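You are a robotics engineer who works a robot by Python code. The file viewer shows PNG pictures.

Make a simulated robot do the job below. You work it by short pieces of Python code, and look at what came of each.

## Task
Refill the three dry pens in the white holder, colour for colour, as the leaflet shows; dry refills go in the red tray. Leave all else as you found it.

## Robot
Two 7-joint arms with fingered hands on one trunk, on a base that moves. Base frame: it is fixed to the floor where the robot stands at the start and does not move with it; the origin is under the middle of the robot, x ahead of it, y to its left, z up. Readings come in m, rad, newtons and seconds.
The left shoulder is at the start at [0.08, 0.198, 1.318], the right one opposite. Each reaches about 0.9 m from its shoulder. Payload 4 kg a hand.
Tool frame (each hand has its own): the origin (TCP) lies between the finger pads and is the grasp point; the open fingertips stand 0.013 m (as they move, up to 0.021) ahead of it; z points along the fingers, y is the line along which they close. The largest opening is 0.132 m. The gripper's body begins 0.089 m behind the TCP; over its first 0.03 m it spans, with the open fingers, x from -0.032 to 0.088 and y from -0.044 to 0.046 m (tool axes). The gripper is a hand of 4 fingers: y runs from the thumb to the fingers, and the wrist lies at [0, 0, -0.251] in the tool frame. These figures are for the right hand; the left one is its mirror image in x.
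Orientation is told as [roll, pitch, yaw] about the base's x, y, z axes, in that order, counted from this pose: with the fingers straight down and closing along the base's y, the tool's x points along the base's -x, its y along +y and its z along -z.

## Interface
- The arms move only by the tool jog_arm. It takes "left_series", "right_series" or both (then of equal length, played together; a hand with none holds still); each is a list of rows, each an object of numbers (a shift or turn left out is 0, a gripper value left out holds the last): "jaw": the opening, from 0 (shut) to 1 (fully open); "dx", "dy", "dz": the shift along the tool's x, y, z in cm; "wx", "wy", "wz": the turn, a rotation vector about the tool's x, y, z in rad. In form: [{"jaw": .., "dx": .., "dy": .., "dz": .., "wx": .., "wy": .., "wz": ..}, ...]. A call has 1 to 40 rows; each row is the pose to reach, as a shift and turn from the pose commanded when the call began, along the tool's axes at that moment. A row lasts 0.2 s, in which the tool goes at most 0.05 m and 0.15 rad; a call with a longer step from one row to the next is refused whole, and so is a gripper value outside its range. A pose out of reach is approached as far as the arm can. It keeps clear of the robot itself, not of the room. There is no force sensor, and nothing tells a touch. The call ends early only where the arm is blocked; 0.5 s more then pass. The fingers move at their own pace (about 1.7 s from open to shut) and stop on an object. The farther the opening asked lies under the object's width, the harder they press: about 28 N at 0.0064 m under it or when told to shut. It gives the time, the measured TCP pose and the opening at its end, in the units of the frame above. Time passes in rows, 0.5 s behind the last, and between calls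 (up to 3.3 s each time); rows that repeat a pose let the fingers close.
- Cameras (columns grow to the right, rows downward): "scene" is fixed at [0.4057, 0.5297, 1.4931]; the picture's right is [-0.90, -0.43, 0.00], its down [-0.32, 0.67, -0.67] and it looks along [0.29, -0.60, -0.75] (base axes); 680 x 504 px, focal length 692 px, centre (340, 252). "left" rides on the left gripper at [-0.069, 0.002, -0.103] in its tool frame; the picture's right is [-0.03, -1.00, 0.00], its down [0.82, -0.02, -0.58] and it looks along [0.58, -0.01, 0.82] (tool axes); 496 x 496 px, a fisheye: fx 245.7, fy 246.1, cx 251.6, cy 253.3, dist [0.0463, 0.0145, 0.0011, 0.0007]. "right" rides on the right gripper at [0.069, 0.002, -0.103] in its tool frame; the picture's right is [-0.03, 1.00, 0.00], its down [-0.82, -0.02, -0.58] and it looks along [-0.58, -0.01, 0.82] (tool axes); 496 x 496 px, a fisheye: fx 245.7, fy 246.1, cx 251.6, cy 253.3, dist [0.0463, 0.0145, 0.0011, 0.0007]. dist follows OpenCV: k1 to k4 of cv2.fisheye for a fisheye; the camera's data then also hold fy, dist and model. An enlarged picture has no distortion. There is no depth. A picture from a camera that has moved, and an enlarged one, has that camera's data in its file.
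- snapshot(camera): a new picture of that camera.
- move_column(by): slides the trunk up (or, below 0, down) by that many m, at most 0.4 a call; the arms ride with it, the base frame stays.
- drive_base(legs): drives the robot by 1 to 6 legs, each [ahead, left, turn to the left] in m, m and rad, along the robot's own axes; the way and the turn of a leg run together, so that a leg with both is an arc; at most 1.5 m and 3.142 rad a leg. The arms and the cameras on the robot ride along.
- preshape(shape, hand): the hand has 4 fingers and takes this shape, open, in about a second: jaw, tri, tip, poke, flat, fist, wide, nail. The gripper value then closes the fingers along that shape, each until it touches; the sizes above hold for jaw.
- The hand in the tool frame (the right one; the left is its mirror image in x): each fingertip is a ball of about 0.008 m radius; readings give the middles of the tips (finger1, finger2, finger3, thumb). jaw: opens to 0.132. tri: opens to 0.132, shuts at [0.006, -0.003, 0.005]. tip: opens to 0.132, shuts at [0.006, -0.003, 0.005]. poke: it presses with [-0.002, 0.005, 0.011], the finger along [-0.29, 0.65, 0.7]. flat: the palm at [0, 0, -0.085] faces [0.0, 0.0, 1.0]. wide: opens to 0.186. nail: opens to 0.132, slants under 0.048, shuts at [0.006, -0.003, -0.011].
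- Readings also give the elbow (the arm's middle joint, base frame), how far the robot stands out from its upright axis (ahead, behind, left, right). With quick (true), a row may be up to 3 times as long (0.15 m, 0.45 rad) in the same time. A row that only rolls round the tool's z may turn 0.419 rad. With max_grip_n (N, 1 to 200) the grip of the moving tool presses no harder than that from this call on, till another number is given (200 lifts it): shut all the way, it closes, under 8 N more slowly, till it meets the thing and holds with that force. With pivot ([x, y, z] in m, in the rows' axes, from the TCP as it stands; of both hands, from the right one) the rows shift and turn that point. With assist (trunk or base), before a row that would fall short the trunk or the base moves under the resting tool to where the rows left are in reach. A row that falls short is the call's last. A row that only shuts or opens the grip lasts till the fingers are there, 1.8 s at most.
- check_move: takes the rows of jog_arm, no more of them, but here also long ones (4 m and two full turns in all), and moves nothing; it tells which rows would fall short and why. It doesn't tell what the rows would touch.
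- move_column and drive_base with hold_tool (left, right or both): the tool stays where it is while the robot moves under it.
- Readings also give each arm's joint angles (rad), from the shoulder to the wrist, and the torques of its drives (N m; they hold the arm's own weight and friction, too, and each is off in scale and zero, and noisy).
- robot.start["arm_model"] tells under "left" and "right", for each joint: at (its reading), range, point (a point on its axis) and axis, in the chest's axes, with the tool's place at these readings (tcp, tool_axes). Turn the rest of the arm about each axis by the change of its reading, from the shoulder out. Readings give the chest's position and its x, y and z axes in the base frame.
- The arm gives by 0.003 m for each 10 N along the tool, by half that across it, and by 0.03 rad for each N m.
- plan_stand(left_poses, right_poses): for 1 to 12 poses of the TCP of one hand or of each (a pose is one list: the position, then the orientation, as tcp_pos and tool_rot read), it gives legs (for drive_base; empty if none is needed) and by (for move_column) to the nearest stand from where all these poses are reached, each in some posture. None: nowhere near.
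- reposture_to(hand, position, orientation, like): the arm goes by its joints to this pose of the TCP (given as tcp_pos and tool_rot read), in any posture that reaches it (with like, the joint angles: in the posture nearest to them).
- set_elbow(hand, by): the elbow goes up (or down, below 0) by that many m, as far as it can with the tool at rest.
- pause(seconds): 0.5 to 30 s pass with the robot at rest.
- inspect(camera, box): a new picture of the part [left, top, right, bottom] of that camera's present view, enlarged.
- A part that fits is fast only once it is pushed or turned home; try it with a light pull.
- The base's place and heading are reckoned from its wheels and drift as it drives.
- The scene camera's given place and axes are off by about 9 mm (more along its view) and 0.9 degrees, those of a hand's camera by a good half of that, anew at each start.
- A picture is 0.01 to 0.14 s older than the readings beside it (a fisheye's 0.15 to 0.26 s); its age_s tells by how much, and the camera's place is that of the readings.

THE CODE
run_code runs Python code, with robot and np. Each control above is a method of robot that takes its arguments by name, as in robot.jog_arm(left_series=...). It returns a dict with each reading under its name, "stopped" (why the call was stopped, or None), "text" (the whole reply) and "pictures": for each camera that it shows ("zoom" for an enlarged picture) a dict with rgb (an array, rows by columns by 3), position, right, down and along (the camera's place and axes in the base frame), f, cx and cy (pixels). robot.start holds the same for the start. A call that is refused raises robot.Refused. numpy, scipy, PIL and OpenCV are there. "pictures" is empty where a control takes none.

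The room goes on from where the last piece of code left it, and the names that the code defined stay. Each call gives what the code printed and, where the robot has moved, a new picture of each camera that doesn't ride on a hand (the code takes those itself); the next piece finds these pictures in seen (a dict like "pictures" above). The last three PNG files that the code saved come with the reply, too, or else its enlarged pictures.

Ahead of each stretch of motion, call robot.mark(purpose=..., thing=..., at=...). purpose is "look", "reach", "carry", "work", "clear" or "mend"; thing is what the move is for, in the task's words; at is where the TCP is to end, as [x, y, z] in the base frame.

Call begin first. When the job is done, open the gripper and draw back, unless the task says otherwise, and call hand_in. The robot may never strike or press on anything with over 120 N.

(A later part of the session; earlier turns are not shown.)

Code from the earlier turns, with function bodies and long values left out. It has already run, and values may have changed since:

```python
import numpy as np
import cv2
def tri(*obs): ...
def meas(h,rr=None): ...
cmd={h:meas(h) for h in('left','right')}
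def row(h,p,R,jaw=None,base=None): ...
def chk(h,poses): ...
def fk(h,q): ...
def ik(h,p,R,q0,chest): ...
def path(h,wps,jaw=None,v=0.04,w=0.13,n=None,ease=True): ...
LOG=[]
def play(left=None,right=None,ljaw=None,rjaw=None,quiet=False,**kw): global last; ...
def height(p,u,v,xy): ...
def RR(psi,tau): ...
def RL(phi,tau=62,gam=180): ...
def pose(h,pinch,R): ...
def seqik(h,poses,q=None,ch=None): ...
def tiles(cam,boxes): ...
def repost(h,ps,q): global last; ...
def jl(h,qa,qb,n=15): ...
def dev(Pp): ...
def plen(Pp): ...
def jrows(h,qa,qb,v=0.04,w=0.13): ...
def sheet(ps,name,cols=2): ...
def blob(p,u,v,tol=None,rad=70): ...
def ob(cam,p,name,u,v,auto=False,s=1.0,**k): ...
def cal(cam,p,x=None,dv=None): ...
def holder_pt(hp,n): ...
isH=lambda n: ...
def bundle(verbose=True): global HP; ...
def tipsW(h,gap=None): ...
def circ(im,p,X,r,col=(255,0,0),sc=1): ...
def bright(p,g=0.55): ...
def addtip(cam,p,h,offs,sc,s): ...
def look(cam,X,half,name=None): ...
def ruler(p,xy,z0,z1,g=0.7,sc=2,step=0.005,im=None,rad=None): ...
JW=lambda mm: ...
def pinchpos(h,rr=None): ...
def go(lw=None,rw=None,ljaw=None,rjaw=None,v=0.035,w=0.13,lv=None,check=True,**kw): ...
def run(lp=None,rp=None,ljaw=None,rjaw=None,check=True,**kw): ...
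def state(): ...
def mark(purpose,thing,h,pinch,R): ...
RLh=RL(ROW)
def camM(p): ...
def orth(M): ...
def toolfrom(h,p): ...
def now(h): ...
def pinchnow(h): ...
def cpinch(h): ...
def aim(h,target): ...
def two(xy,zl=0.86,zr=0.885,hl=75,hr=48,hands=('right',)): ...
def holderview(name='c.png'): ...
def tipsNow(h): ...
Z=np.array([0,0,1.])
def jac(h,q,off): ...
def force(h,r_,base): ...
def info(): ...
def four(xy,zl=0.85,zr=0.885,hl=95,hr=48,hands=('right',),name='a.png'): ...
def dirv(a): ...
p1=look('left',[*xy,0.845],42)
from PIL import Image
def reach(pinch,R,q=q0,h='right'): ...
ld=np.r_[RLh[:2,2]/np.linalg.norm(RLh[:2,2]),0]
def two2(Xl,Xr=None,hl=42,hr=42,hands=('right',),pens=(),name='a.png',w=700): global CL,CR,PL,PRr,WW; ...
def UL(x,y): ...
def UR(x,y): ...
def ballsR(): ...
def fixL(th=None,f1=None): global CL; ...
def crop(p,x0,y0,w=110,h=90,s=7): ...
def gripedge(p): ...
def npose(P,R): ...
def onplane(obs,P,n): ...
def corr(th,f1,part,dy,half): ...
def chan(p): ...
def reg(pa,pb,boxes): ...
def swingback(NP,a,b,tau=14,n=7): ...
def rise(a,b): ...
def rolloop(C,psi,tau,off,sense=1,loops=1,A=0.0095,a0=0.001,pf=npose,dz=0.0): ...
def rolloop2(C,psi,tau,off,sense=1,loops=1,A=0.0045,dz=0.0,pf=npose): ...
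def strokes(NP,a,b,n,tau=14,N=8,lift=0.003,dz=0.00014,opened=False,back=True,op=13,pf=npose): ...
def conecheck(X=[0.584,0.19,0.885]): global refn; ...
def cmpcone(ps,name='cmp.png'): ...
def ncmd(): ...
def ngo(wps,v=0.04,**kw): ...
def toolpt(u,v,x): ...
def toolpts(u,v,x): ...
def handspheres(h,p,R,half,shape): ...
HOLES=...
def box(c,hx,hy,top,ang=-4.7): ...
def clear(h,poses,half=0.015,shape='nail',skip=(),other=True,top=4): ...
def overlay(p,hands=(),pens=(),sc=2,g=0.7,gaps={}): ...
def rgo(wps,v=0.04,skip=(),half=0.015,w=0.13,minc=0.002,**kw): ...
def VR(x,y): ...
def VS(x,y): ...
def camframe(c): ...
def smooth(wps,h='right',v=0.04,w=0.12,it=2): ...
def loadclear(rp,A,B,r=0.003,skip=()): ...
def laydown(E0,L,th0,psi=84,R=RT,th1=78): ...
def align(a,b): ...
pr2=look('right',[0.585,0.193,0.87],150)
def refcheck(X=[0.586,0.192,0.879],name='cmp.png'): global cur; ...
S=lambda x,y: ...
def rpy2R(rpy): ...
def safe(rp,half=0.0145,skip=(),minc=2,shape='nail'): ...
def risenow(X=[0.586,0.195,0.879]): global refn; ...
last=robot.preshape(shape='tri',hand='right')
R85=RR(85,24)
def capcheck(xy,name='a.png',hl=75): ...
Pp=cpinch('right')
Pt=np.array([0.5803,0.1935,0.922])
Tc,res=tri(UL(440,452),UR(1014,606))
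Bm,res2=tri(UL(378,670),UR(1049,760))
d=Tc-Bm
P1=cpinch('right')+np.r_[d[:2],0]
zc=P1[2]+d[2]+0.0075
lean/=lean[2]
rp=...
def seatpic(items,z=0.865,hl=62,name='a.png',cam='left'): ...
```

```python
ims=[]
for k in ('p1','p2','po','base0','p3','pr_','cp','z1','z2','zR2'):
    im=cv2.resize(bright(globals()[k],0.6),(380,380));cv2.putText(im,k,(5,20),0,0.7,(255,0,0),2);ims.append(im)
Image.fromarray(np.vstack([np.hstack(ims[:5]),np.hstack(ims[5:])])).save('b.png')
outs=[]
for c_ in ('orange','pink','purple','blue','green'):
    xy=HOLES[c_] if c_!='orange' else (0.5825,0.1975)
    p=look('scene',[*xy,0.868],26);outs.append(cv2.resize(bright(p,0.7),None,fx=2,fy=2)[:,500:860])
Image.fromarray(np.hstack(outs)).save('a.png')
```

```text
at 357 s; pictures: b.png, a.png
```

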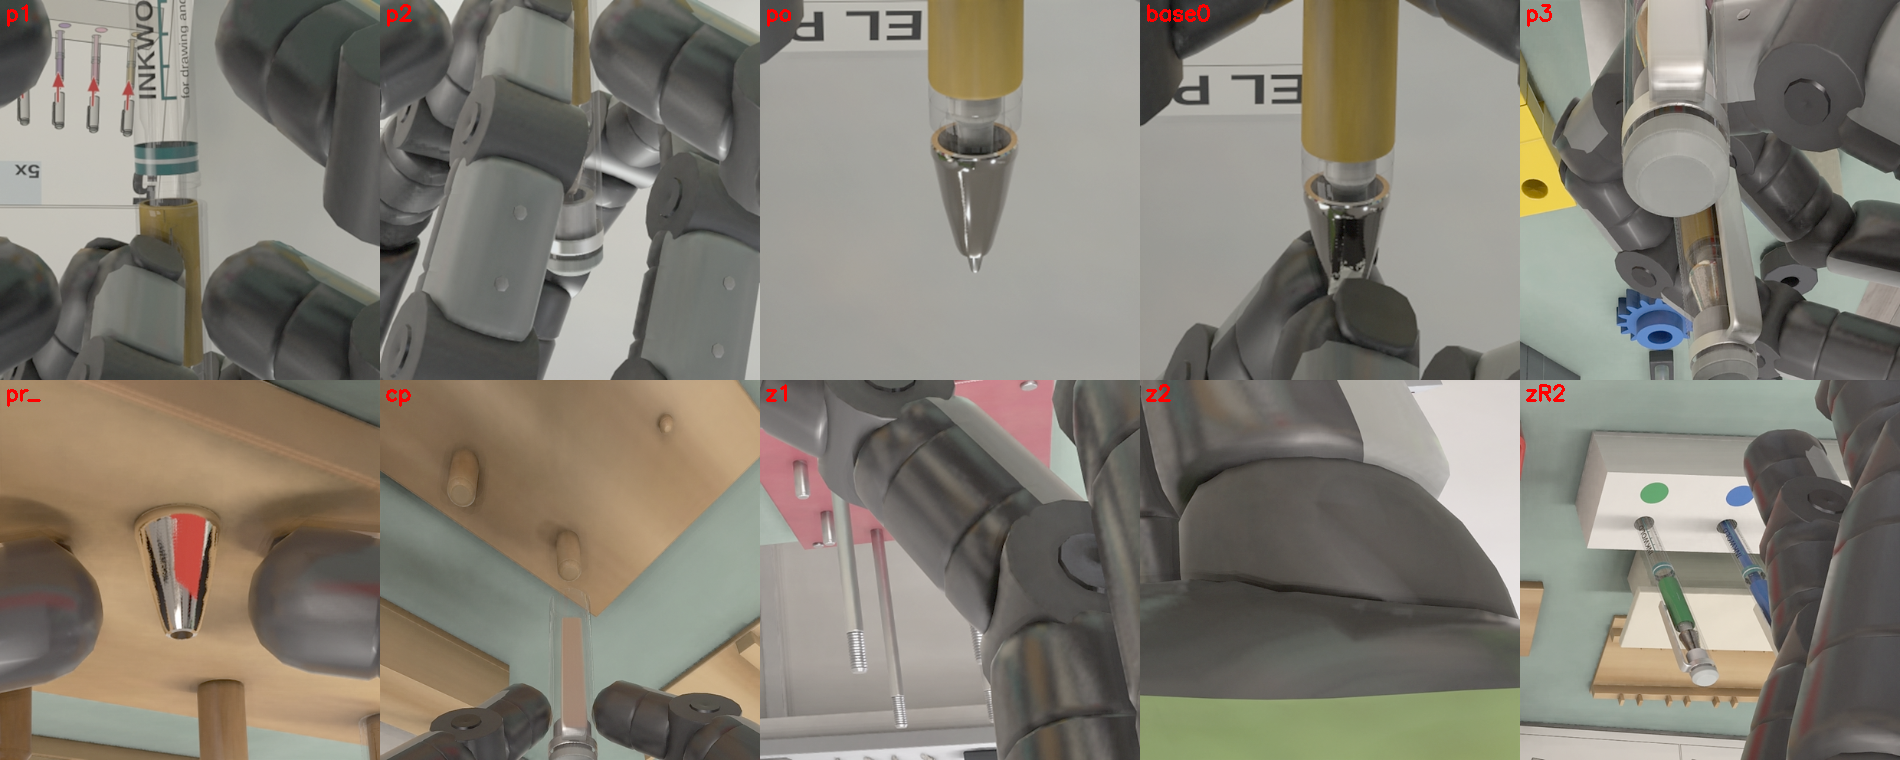

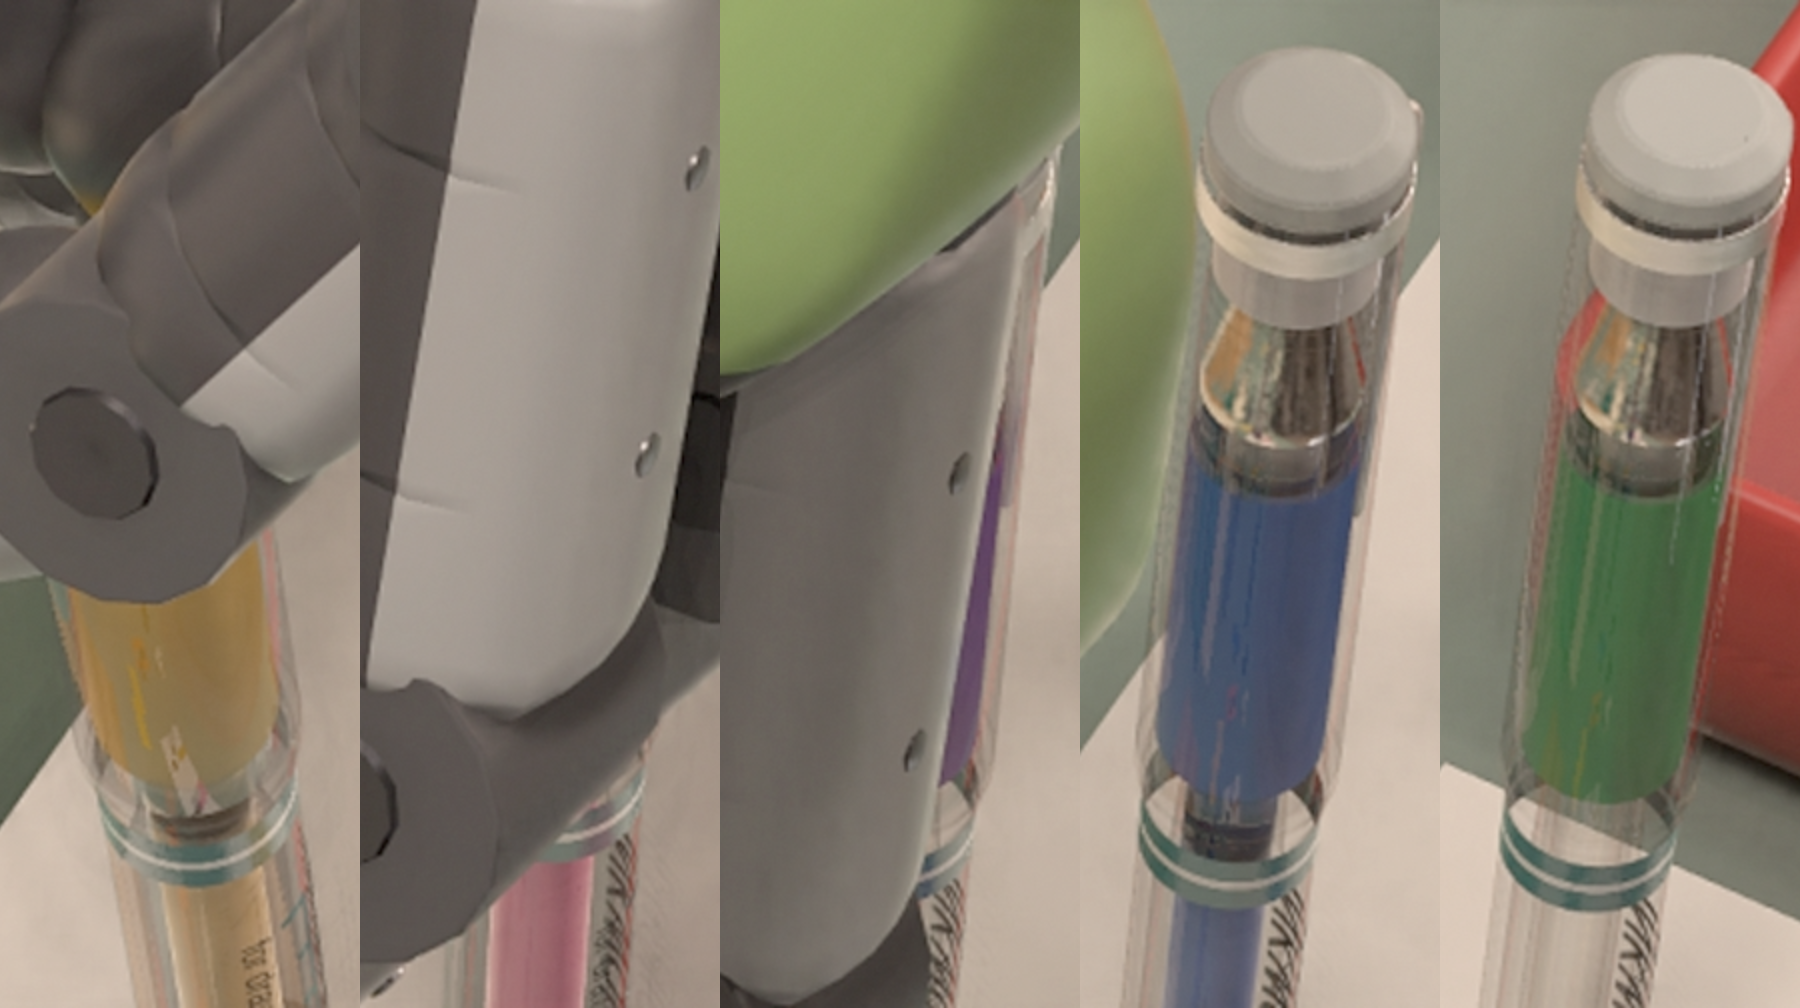

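```python
Pp=cpinch('right');U0=np.array([0.5800,0.1925,0.909])
rp=[pose('right',Pp+Z*0.008,R85),pose('right',U0*0.5+(Pp+Z*0.009)*0.5,R85),pose('right',U0,R85),pose('right',U0+Z*0.008,R85)]
run(None,rp,rjaw=0)
info()
seatpic([(HOLES['orange'],(0,0))],hl=80,name='b.png')
two2([0.5803,0.193,0.895],hl=45,hr=55,hands=('right',),pens=[(HOLES['orange'],0.87,0.91)],name='a.png')
```

```text
left t 358.5 pinch [0.517  0.2002 0.8135] err [ 1.5  1.3 -0. ] [-0.001  0.     0.   ] gap 0.0 tips y [0.0058, 0.0022, -0.0055, -0.0033]
right t 358.5 pinch [0.5809 0.1924 0.9154] err [ 0.8 -0.2 -1.6] [ 0.001 -0.003  0.002] gap 0.0001 tips y [0.0038, 0.0042, -0.0049, -0.0045]
tips [ 5.8  6.3  2.2  3.8 -5.5  5.5 -3.3  4.3] [ 3.8  4.5  4.2  5.3 -4.9  4.9 -4.5  4.3]
F L [-7.9  0.5  4.3] R [-1.4  0.2  0.6]
[0.5168 0.1999 0.8136] [0.5811 0.1932 0.9159]
at 358 s; pictures: scene, b.png, a.png
```

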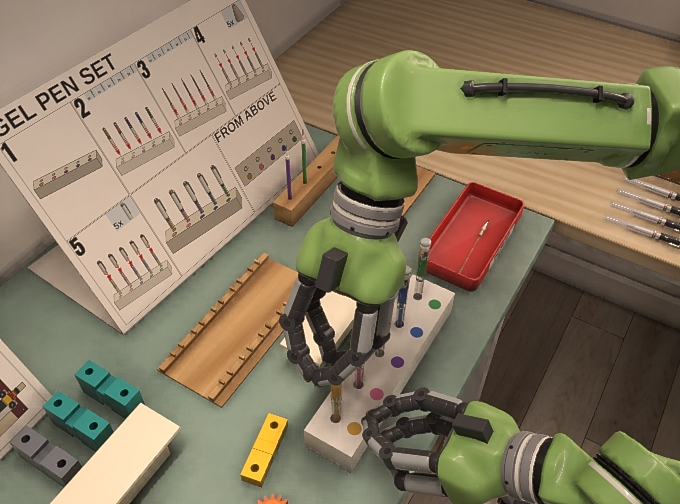

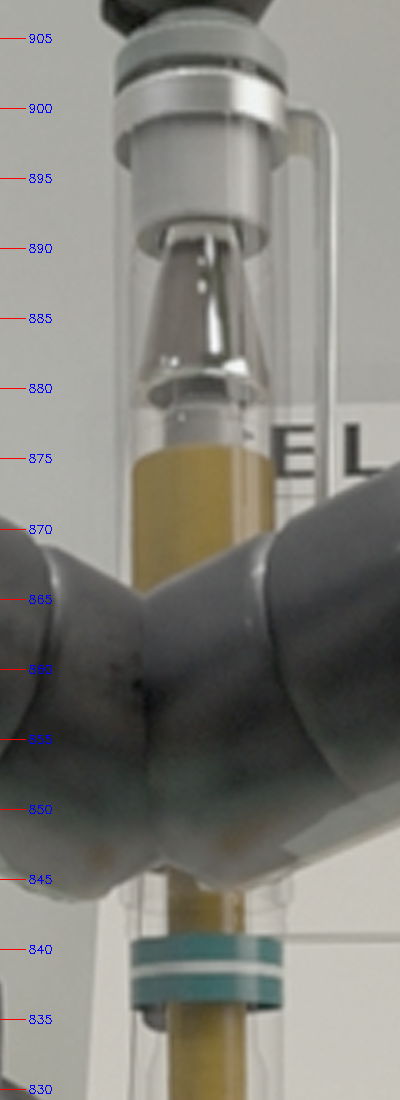

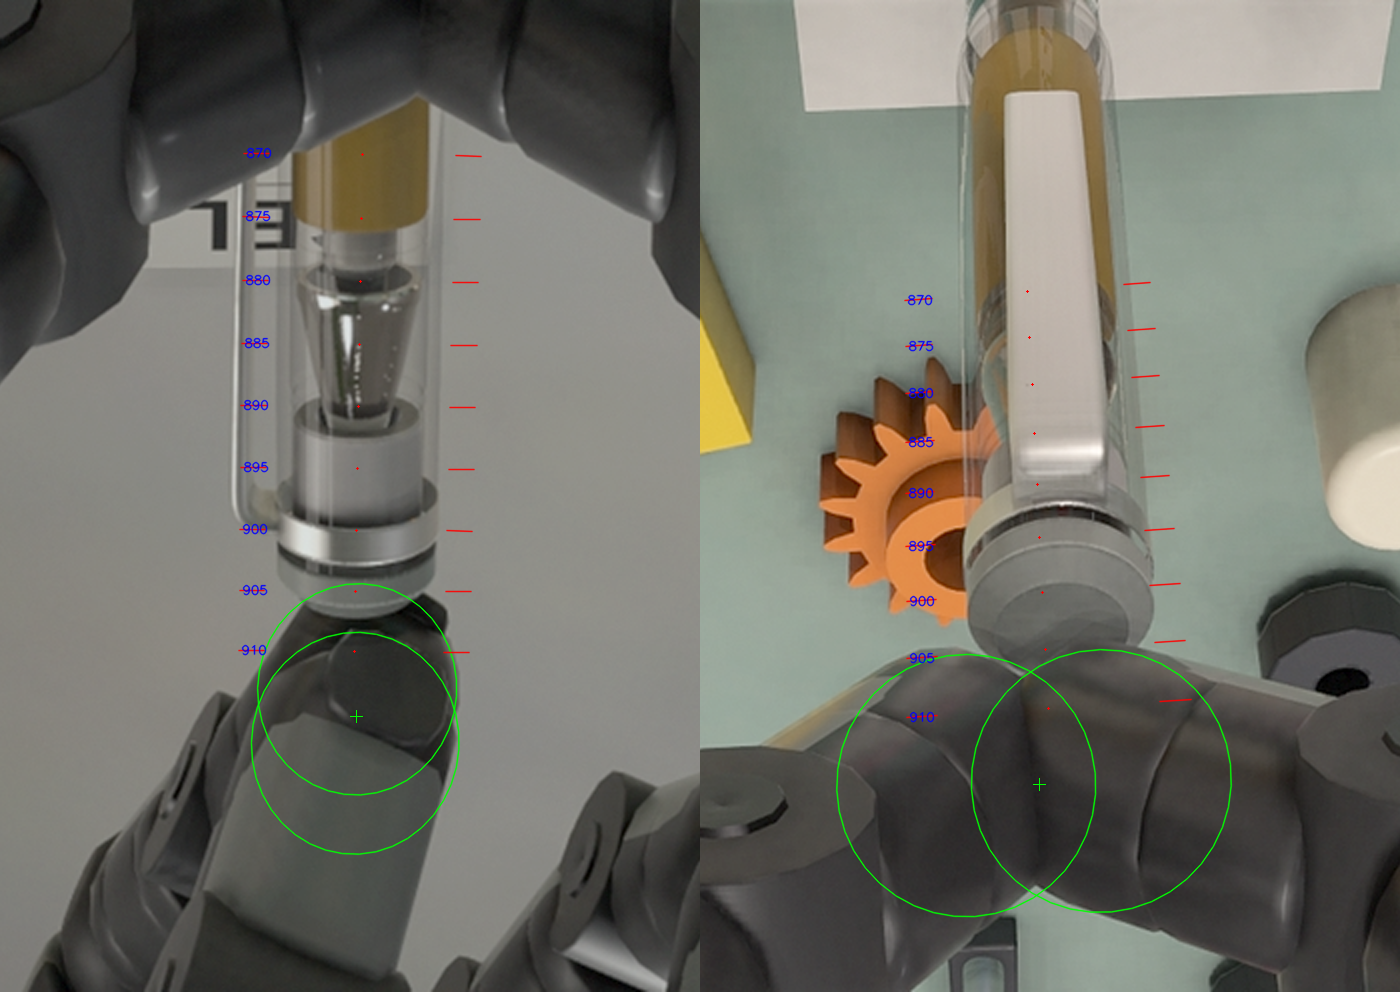

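```python
Tc,res=tri(UL(357,584),UR(1061,618));print('top',Tc,res)
print('ring',tri(UL(357,500),UR(1057,545)))
Bm,res2=tri(UL(357,716),UR(1035,780));print(Bm,res2,cpinch('right'))
# pink through the right camera, at the same rectification
seatpic([(Tc[:2],(0,0)),(HOLES['pink'],(0,0))],hl=110,cam='right',name='b.png')
for i in range(len(LOG)-1,0,-1):
    pass
```

```text
top [0.579  0.1929 0.9033] [0.0006, 0.0006]
ring (array([0.579 , 0.1929, 0.8967]), [0.0005, 0.0005])
[0.5813 0.1931 0.9158] [0.0002, 0.0002] [0.58   0.1925 0.917 ]
at 358 s; pictures: b.png
```

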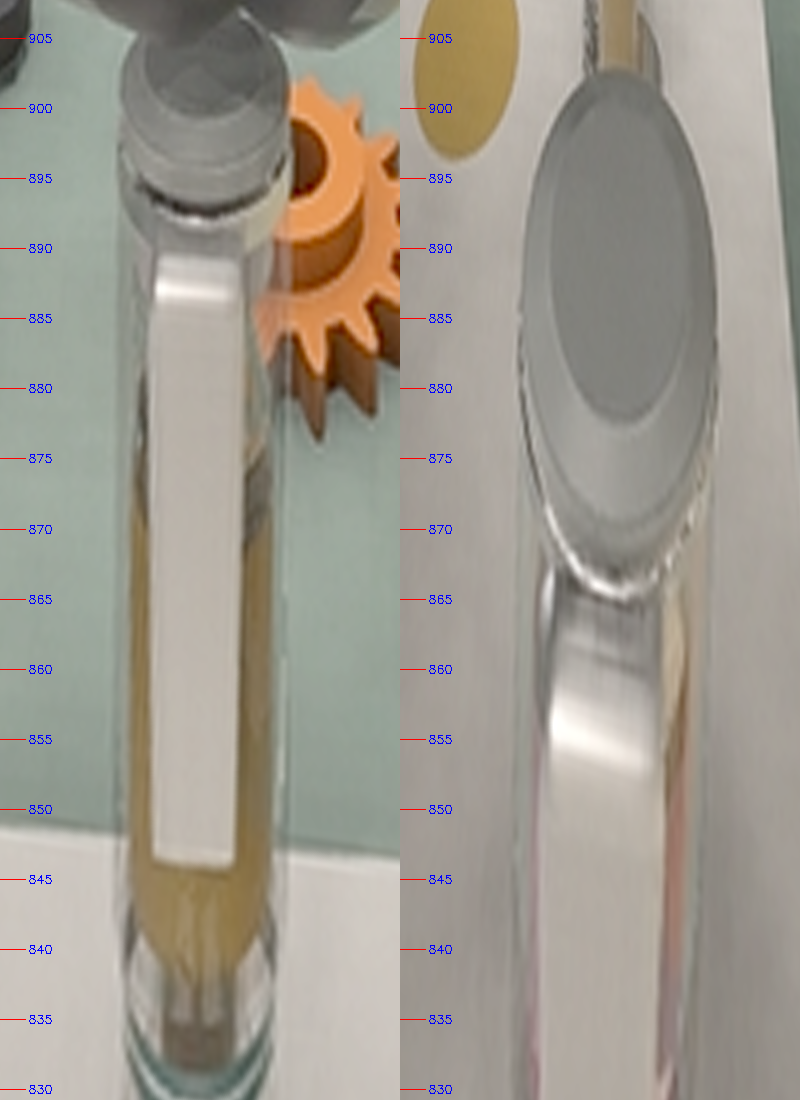

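```python
def rect(pl,xy,lean=(0,0),z=0.865,sc=14e3,W_=200):
    pc=cal(pl['cam'],pl);X=np.r_[xy,z]
    n=pc['position']-X;n[2]=0;n/=np.linalg.norm(n);s=np.cross(Z,n);a=np.r_[lean,1.]
    U,V=np.meshgrid(np.arange(-W_,W_)/sc,(np.arange(1100)[::-1]-500)/sc)
    d=X+U[...,None]*s+V[...,None]*a-pc['position']
    mx=pc['cx']+pc['f']*(d@pc['right'])/(d@pc['along']);my=pc['cy']+pc['f']*(d@pc['down'])/(d@pc['along'])
    o=cv2.remap(bright(pl,0.6),mx.astype('f4'),my.astype('f4'),cv2.INTER_CUBIC)
    for k in range(800,930,5):
        y=int(599-(k/1000-z)*sc);cv2.line(o,(0,y),(25,y),(255,0,0),1);cv2.putText(o,str(k),(28,y+4),0,0.4,(0,0,255),1)
    return o
pl=look('left',[*Tc[:2],0.865],80)
pg=look('scene',[*HOLES['green'],0.868],26)
Image.fromarray(np.hstack([rect(pl,(0.5793,0.193)),rect(pr2,HOLES['pink']),rect(pg,HOLES['green']),rect(p1,HOLES['orange'])])).save('a.png')
```

```text
at 358 s; pictures: a.png
```

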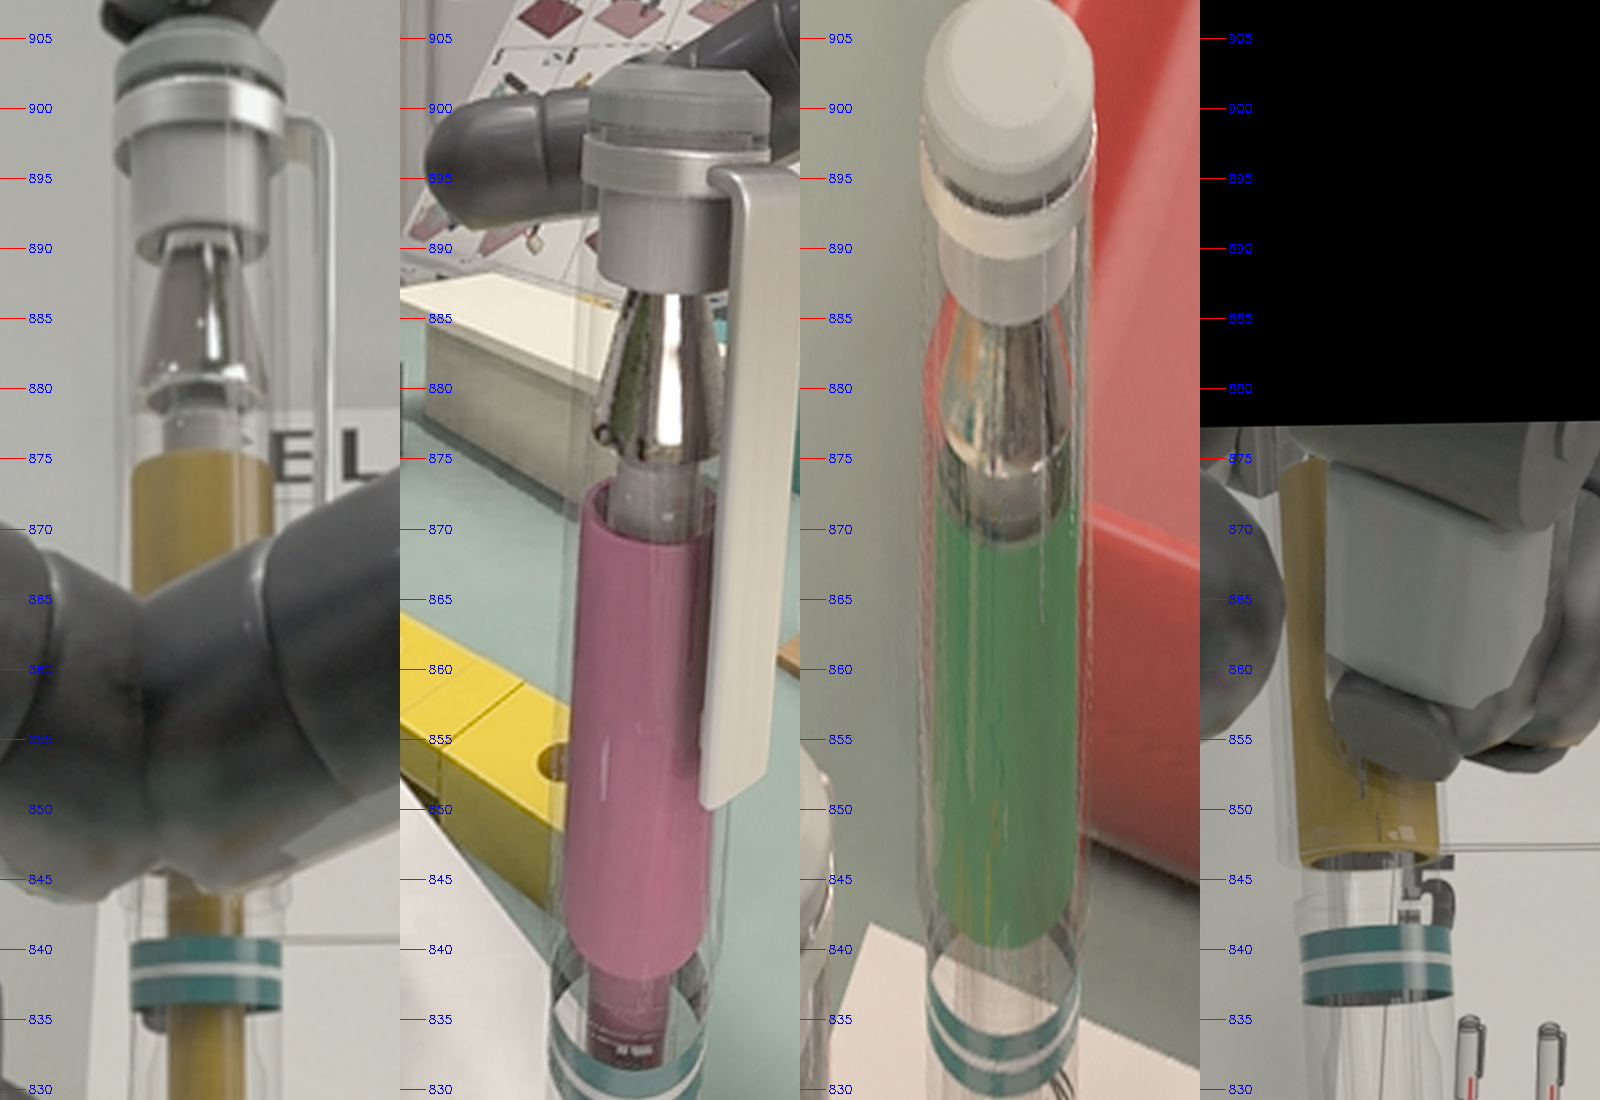

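```python
gx=np.array(HOLES['green']);print(gx)
Lg_b=np.r_[gx,0.8135]-ld*0.065
H0=np.r_[gx,0.8495]-dirv(85)*0.0155
Pr=cpinch('right');L0=cpinch('left')
rp=smooth([(Pr+Z*0.025,R85),(np.r_[H0[:2],0.945],R85),(np.r_[H0[:2],0.905],R85)],v=0.035)
lp=smooth([(L0+(Lg_b-L0)*0.15-ld*0.008,RLh),(L0+(Lg_b-L0)*0.85-ld*0.008,RLh),(Lg_b,RLh)],h='left',v=0.03)
print(len(rp),len(lp))
safe(rp[1:],half=0.019,shape='tri',skip=('orange','orange clip'),minc=1)
print('left',clear('left',lp,0.006,shape='tri',other=False))
c0=cmd['left'];cmd['left']=lp[-1];print(clear('right',[pose('right',H0,R85)],0.019,shape='tri',skip=('green',)));cmd['left']=c0
mark('reach','green pen cap','right',H0,R85)
n=max(len(rp),len(lp))
print(robot.check_move(left_series=[row('left',*x) for x in lp+[lp[-1]]*(n+1-len(lp))],right_series=[row('right',*x) for x in rp+[rp[-1]]*(n-len(rp))+[pose('right',H0,R85)]])['text'])
```

```text
[ 0.5637 -0.007 ]
9 8
8 rows; green 10(workF0,row 7); green clip 10(workT0,row 7); blue clip 26(idleFnail,row 7); blue 27(idleFnail,row 7)
left holder 16(workTnail,row 7); green 32(idleFnail,row 7); orange 36(idleTnail,row 0); green clip 38(idleFnail,row 7)
other hand 3(workF0,row 0); blue clip 21(idleF0,row 0); blue 23(idleF0,row 0); holder 39(workFnail,row 0)
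every row is in reach
left fingertips at the last pose, as now bent (base frame): [[0.5, -0.007, 0.813], [0.515, -0.005, 0.846], [0.516, 0.002, 0.845], [0.499, 0.002, 0.813]]
right fingertips at the last pose, as now bent (base frame): [[0.559, -0.022, 0.85], [0.562, 0.011, 0.864], [0.571, 0.01, 0.864], [0.568, -0.023, 0.85]]
at 358 s; pictures: scene
```

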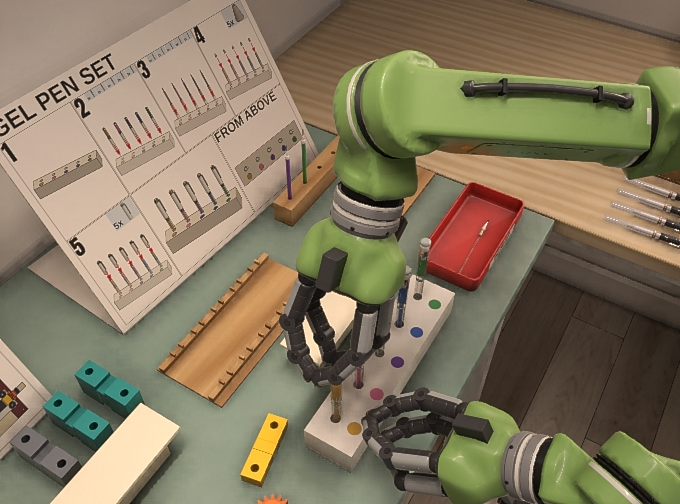

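```python
Lg_b=np.r_[gx,0.8135]-ld*0.076
lp=smooth([(L0+(Lg_b-L0)*0.2-ld*0.006,RLh),(Lg_b,RLh)],h='left',v=0.03)
run(lp,rp,rjaw=[0,0]+[JW(22)]*(len(rp)-2))
two2([*gx,0.875],[*gx,0.875],hl=62,hr=85,hands=('right',),pens=[(gx,0.84,0.905)],name='a.png')
p=look('scene',[0.578,0.16,0.86],50,'b.png')
```

```text
left t 361.4 pinch [ 0.4893 -0.0006  0.8123] err [ 1.3  0.2 -1.2] [-0.     0.     0.001] gap 0.0 tips y [0.0058, 0.0022, -0.0055, -0.0033]
right t 361.4 pinch [ 0.5609 -0.0207  0.9065] err [-1.4  1.8  1.5] [0.    0.002 0.001] gap 0.0213 tips y [0.0188, 0.0182, -0.0184, -0.0184]
at 361 s; pictures: scene, a.png, b.png
```

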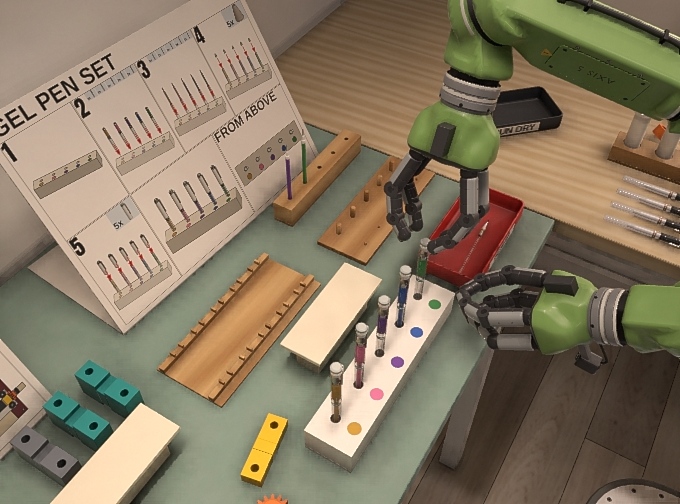

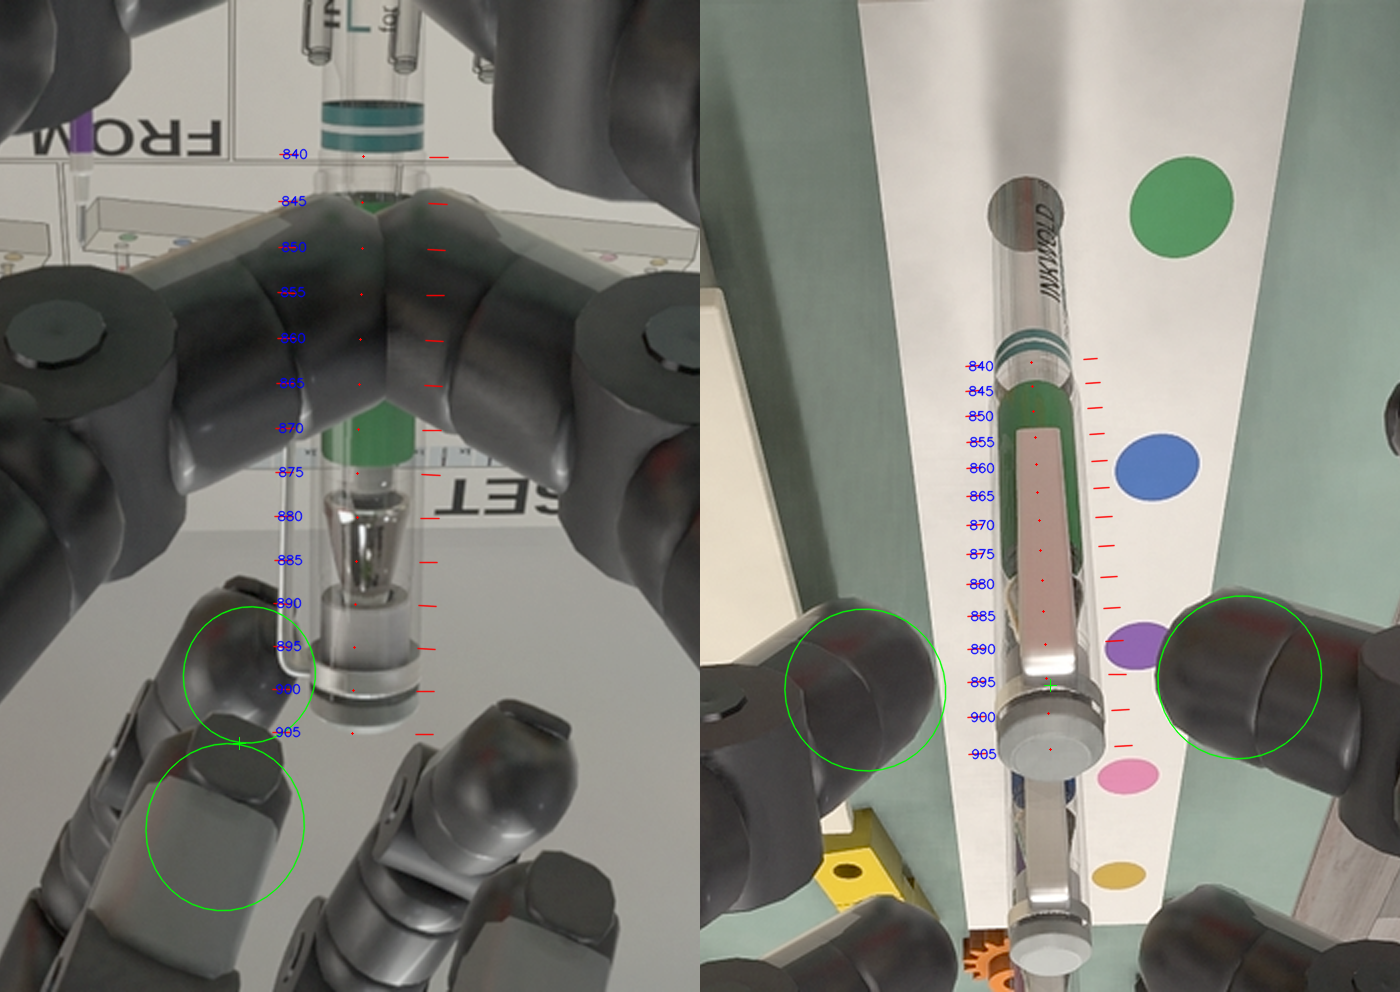

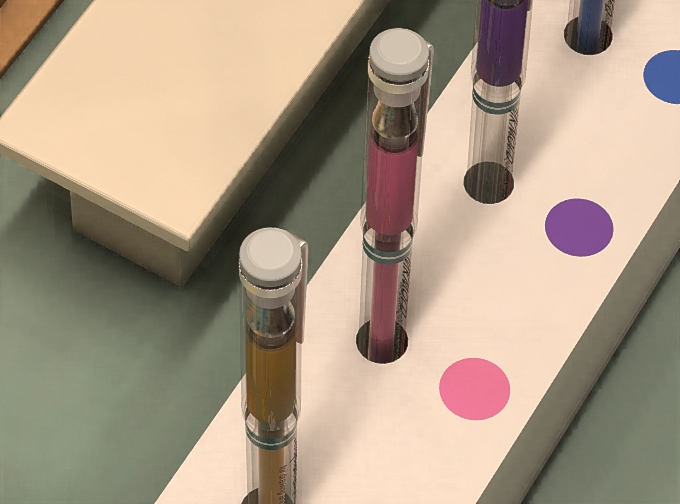

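```python
H0=np.r_[cpinch('right')[:2],0.8490]
rp=[pose('right',np.r_[H0[:2],z],R85) for z in (0.895,0.877,0.860,0.851,0.849)]+[pose('right',H0,R85)]
safe(rp,half=0.019,shape='tri',skip=('green',))
run(None,rp,rjaw=[JW(22)]*5+[0],max_grip_n=200)
BR=last
def hookpic(xy,name='a.png'):
    pl=look('left',[*xy,0.865],70);a=overlay(pl,('right',),[(xy,0.83,0.91)])
    pr=look('right',[*xy,0.87],85);b=overlay(pr,(),[(xy,0.83,0.91)])
    p=look('scene',[*xy,0.86],32);c=overlay(p,(),[(xy,0.80,0.91)])
    Image.fromarray(np.hstack([a[:,196:796],b[:,246:746],c[:992,400:960]])).save(name)
hookpic(gx);info()
```

```text
6 rows; other hand 11(workF0,row 4); blue clip 21(idleF0,row 1); blue 23(idleF0,row 1); holder 39(workFnail,row 4)
left t 363.9 pinch [ 0.4892 -0.0007  0.8124] err [ 1.2  0.1 -1.1] [-0.     0.     0.001] gap 0.0 tips y [0.0058, 0.0022, -0.0055, -0.0033]
right t 363.9 pinch [ 0.5632 -0.0216  0.8496] err [0.9 0.9 0.6] [0.    0.002 0.001] gap 0.0 tips y [0.0069, 0.005, -0.0054, -0.0044]
tips [ 5.8  6.3  2.2  3.8 -5.5  5.5 -3.3  4.3] [ 6.9  5.2  5.   5.9 -5.4  4.8 -4.4  4.9]
Traceback (most recent call last):
  File "code214", line 12, in <module>
    hookpic(gx);info()
                ~~~~^^
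  File "code57", line 4, in info
    print('F L',force('left',last,BL)[0].round(1),'R',force('right',last,BR)[0].round(1))
                                                      ~~~~~^^^^^^^^^^^^^^^^^
  File "code56", line 10, in force
    dt=np.array(r_[h+'_joint torques'])-base
       ~~~~~~~~~~~~~~~~~~~~~~~~~~~~~~~~^~~~~
TypeError: unsupported operand type(s) for -: 'float' and 'dict'
at 364 s; pictures: scene, a.png
```

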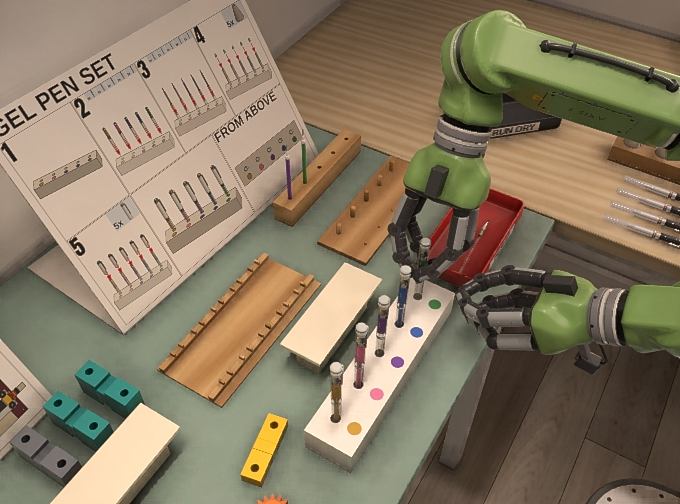

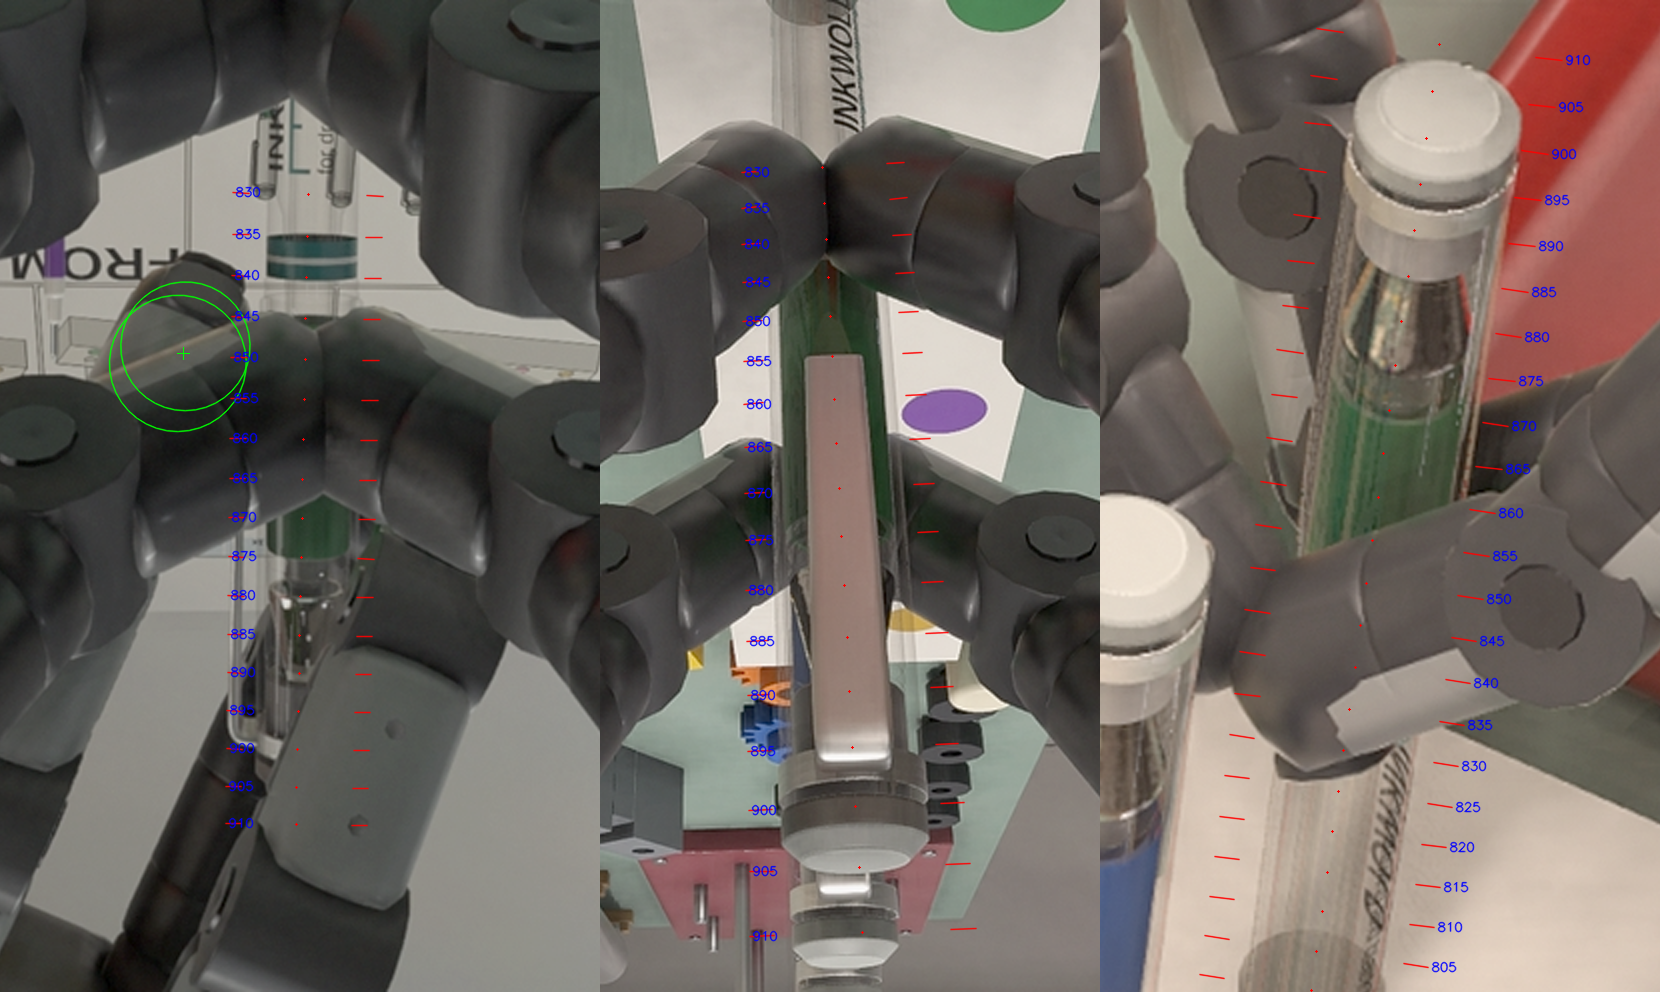

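```python
BR=np.array(last['right_joint torques'])
mark('work','green pen cap: lift it off its catch by the clip','right',H0+dirv(85)*0.0185+Z*0.018,R85)
HOOK=[(5,0),(10,1),(14,3),(15,6),(15.5,10),(17,14),(18.5,18)]
run(None,[pose('right',H0+dirv(85)*a/1000+Z*b/1000,R85) for a,b in HOOK],rjaw=0)
hookpic(gx);info()
```

```text
left t 365.7 pinch [ 0.4883 -0.002   0.8116] err [ 0.3 -1.3 -1.9] [0.002 0.001 0.   ] gap 0.0 tips y [0.0058, 0.0022, -0.0055, -0.0033]
right t 365.7 pinch [ 0.5614 -0.0118  0.8643] err [-2.5 -7.6 -2.9] [-0.012  0.007 -0.   ] gap 0.0 tips y [0.0033, 0.0057, -0.0038, -0.0004]
tips [ 5.8  6.3  2.2  3.8 -5.5  5.5 -3.3  4.3] [ 3.3  3.8  5.7  4.2 -3.8  5.1 -0.4  3. ]
F L [-4.5  3.5  3.9] R [ 1.1 12.5  4.6]
[ 0.488  -0.0009  0.8118] [ 0.5633 -0.0108  0.865 ]
at 366 s; pictures: scene, a.png
```

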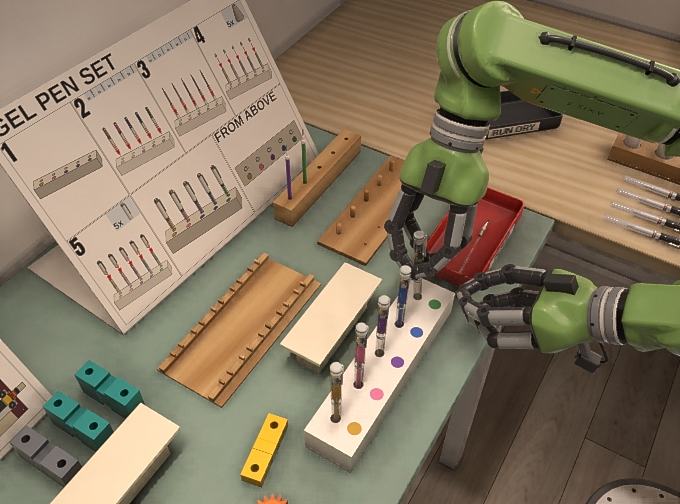

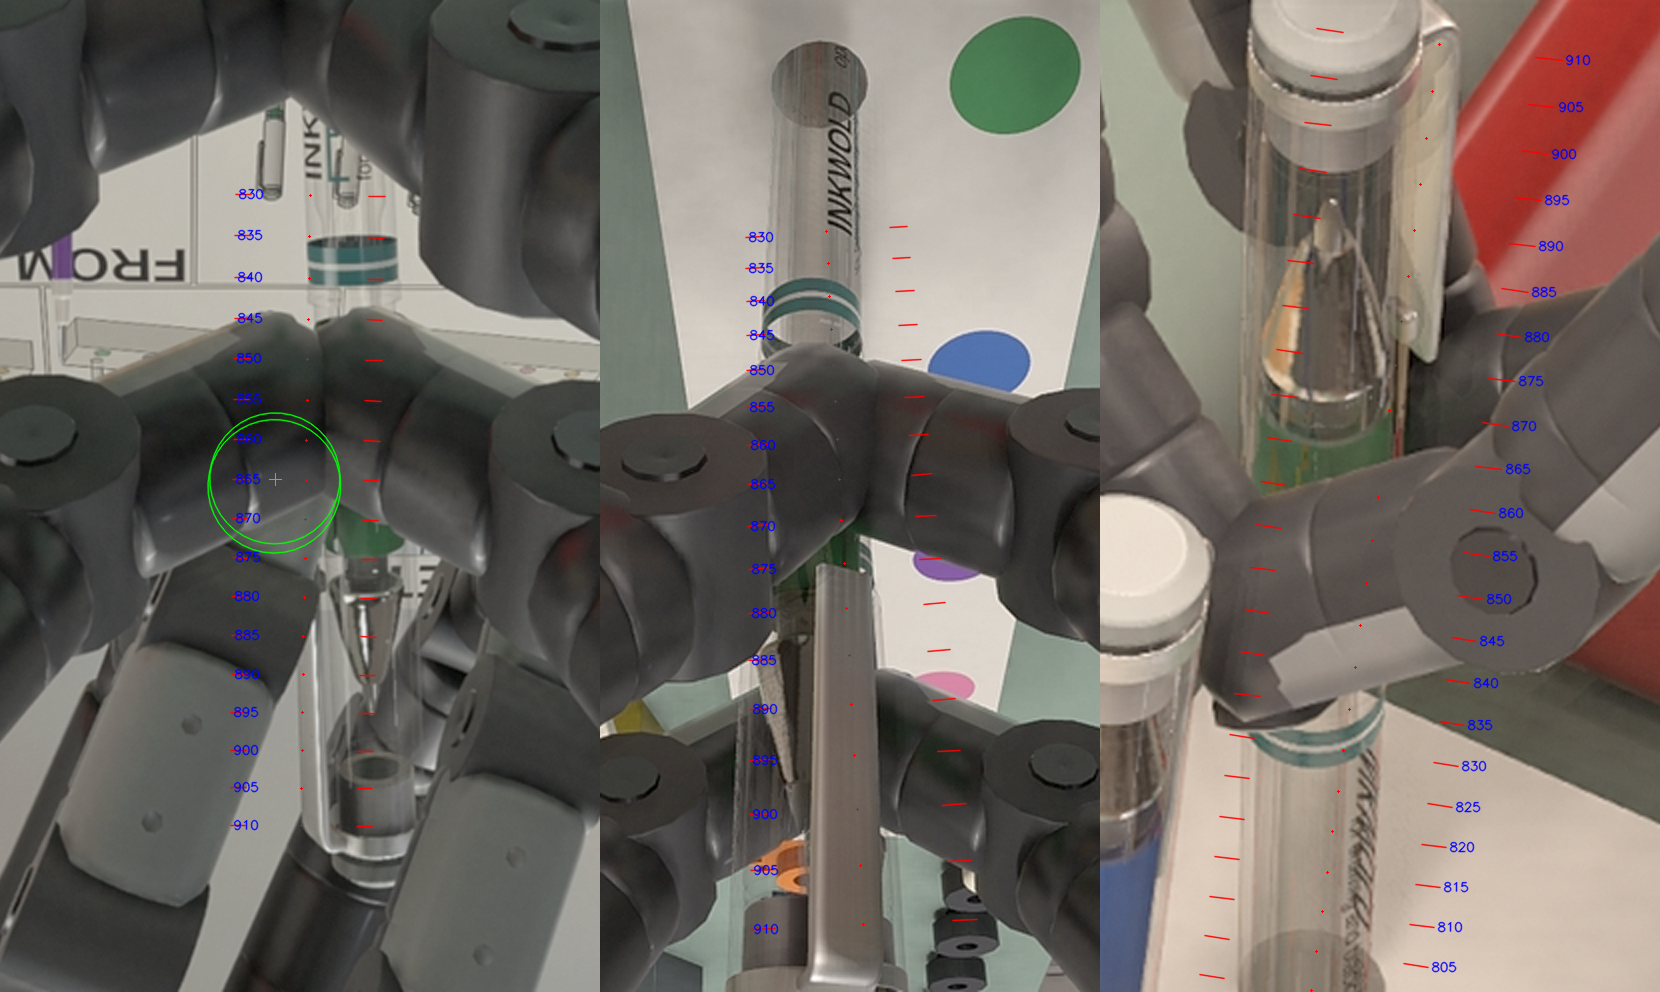

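```python
hp=lambda a,b:pose('right',H0+dirv(85)*a/1000+Z*b/1000,R85)
S0_=np.r_[gx,0.889]+np.array([0,-0.0005,0])
rp=[hp(10,15),hp(4,12),hp(4,12),pose('right',S0_-Z*0.014-dirv(85)*0.006,R85),pose('right',S0_,R85)]
mark('reach','green pen cap','right',S0_,R85)
safe(rp[2:],half=0.019,shape='tri',skip=('green',))
run(None,rp,rjaw=[0,0,JW(24),JW(24),JW(24)])
two2([*gx,0.885],hl=50,hr=70,hands=('right',),pens=[(gx,0.86,0.91)],name='a.png');info()
```

```text
3 rows; blue clip 11(idleF0,row 2); blue 11(idleF0,row 2); other hand 18(workF0,row 0); cream 50(workTnail,row 0)
left t 367.6 pinch [ 0.4884 -0.0009  0.8119] err [ 0.4 -0.1 -1.6] [-0.001 -0.001  0.   ] gap 0.0 tips y [0.0058, 0.0022, -0.0055, -0.0033]
right t 367.6 pinch [ 0.5632 -0.0097  0.8902] err [-0.5 -2.2  1.2] [-0.002  0.001 -0.   ] gap 0.0239 tips y [0.021, 0.0203, -0.0198, -0.02]
tips [ 5.8  6.3  2.2  3.8 -5.5  5.5 -3.3  4.3] [ 21.    5.3  20.3   6.8 -19.8   5.  -20.    4.8]
F L [-2.7  3.1  2.5] R [-0.1 -0.1  0.3]
[0.4878 0.0008 0.8124] [ 0.5638 -0.0096  0.8891]
at 368 s; pictures: scene, a.png
```

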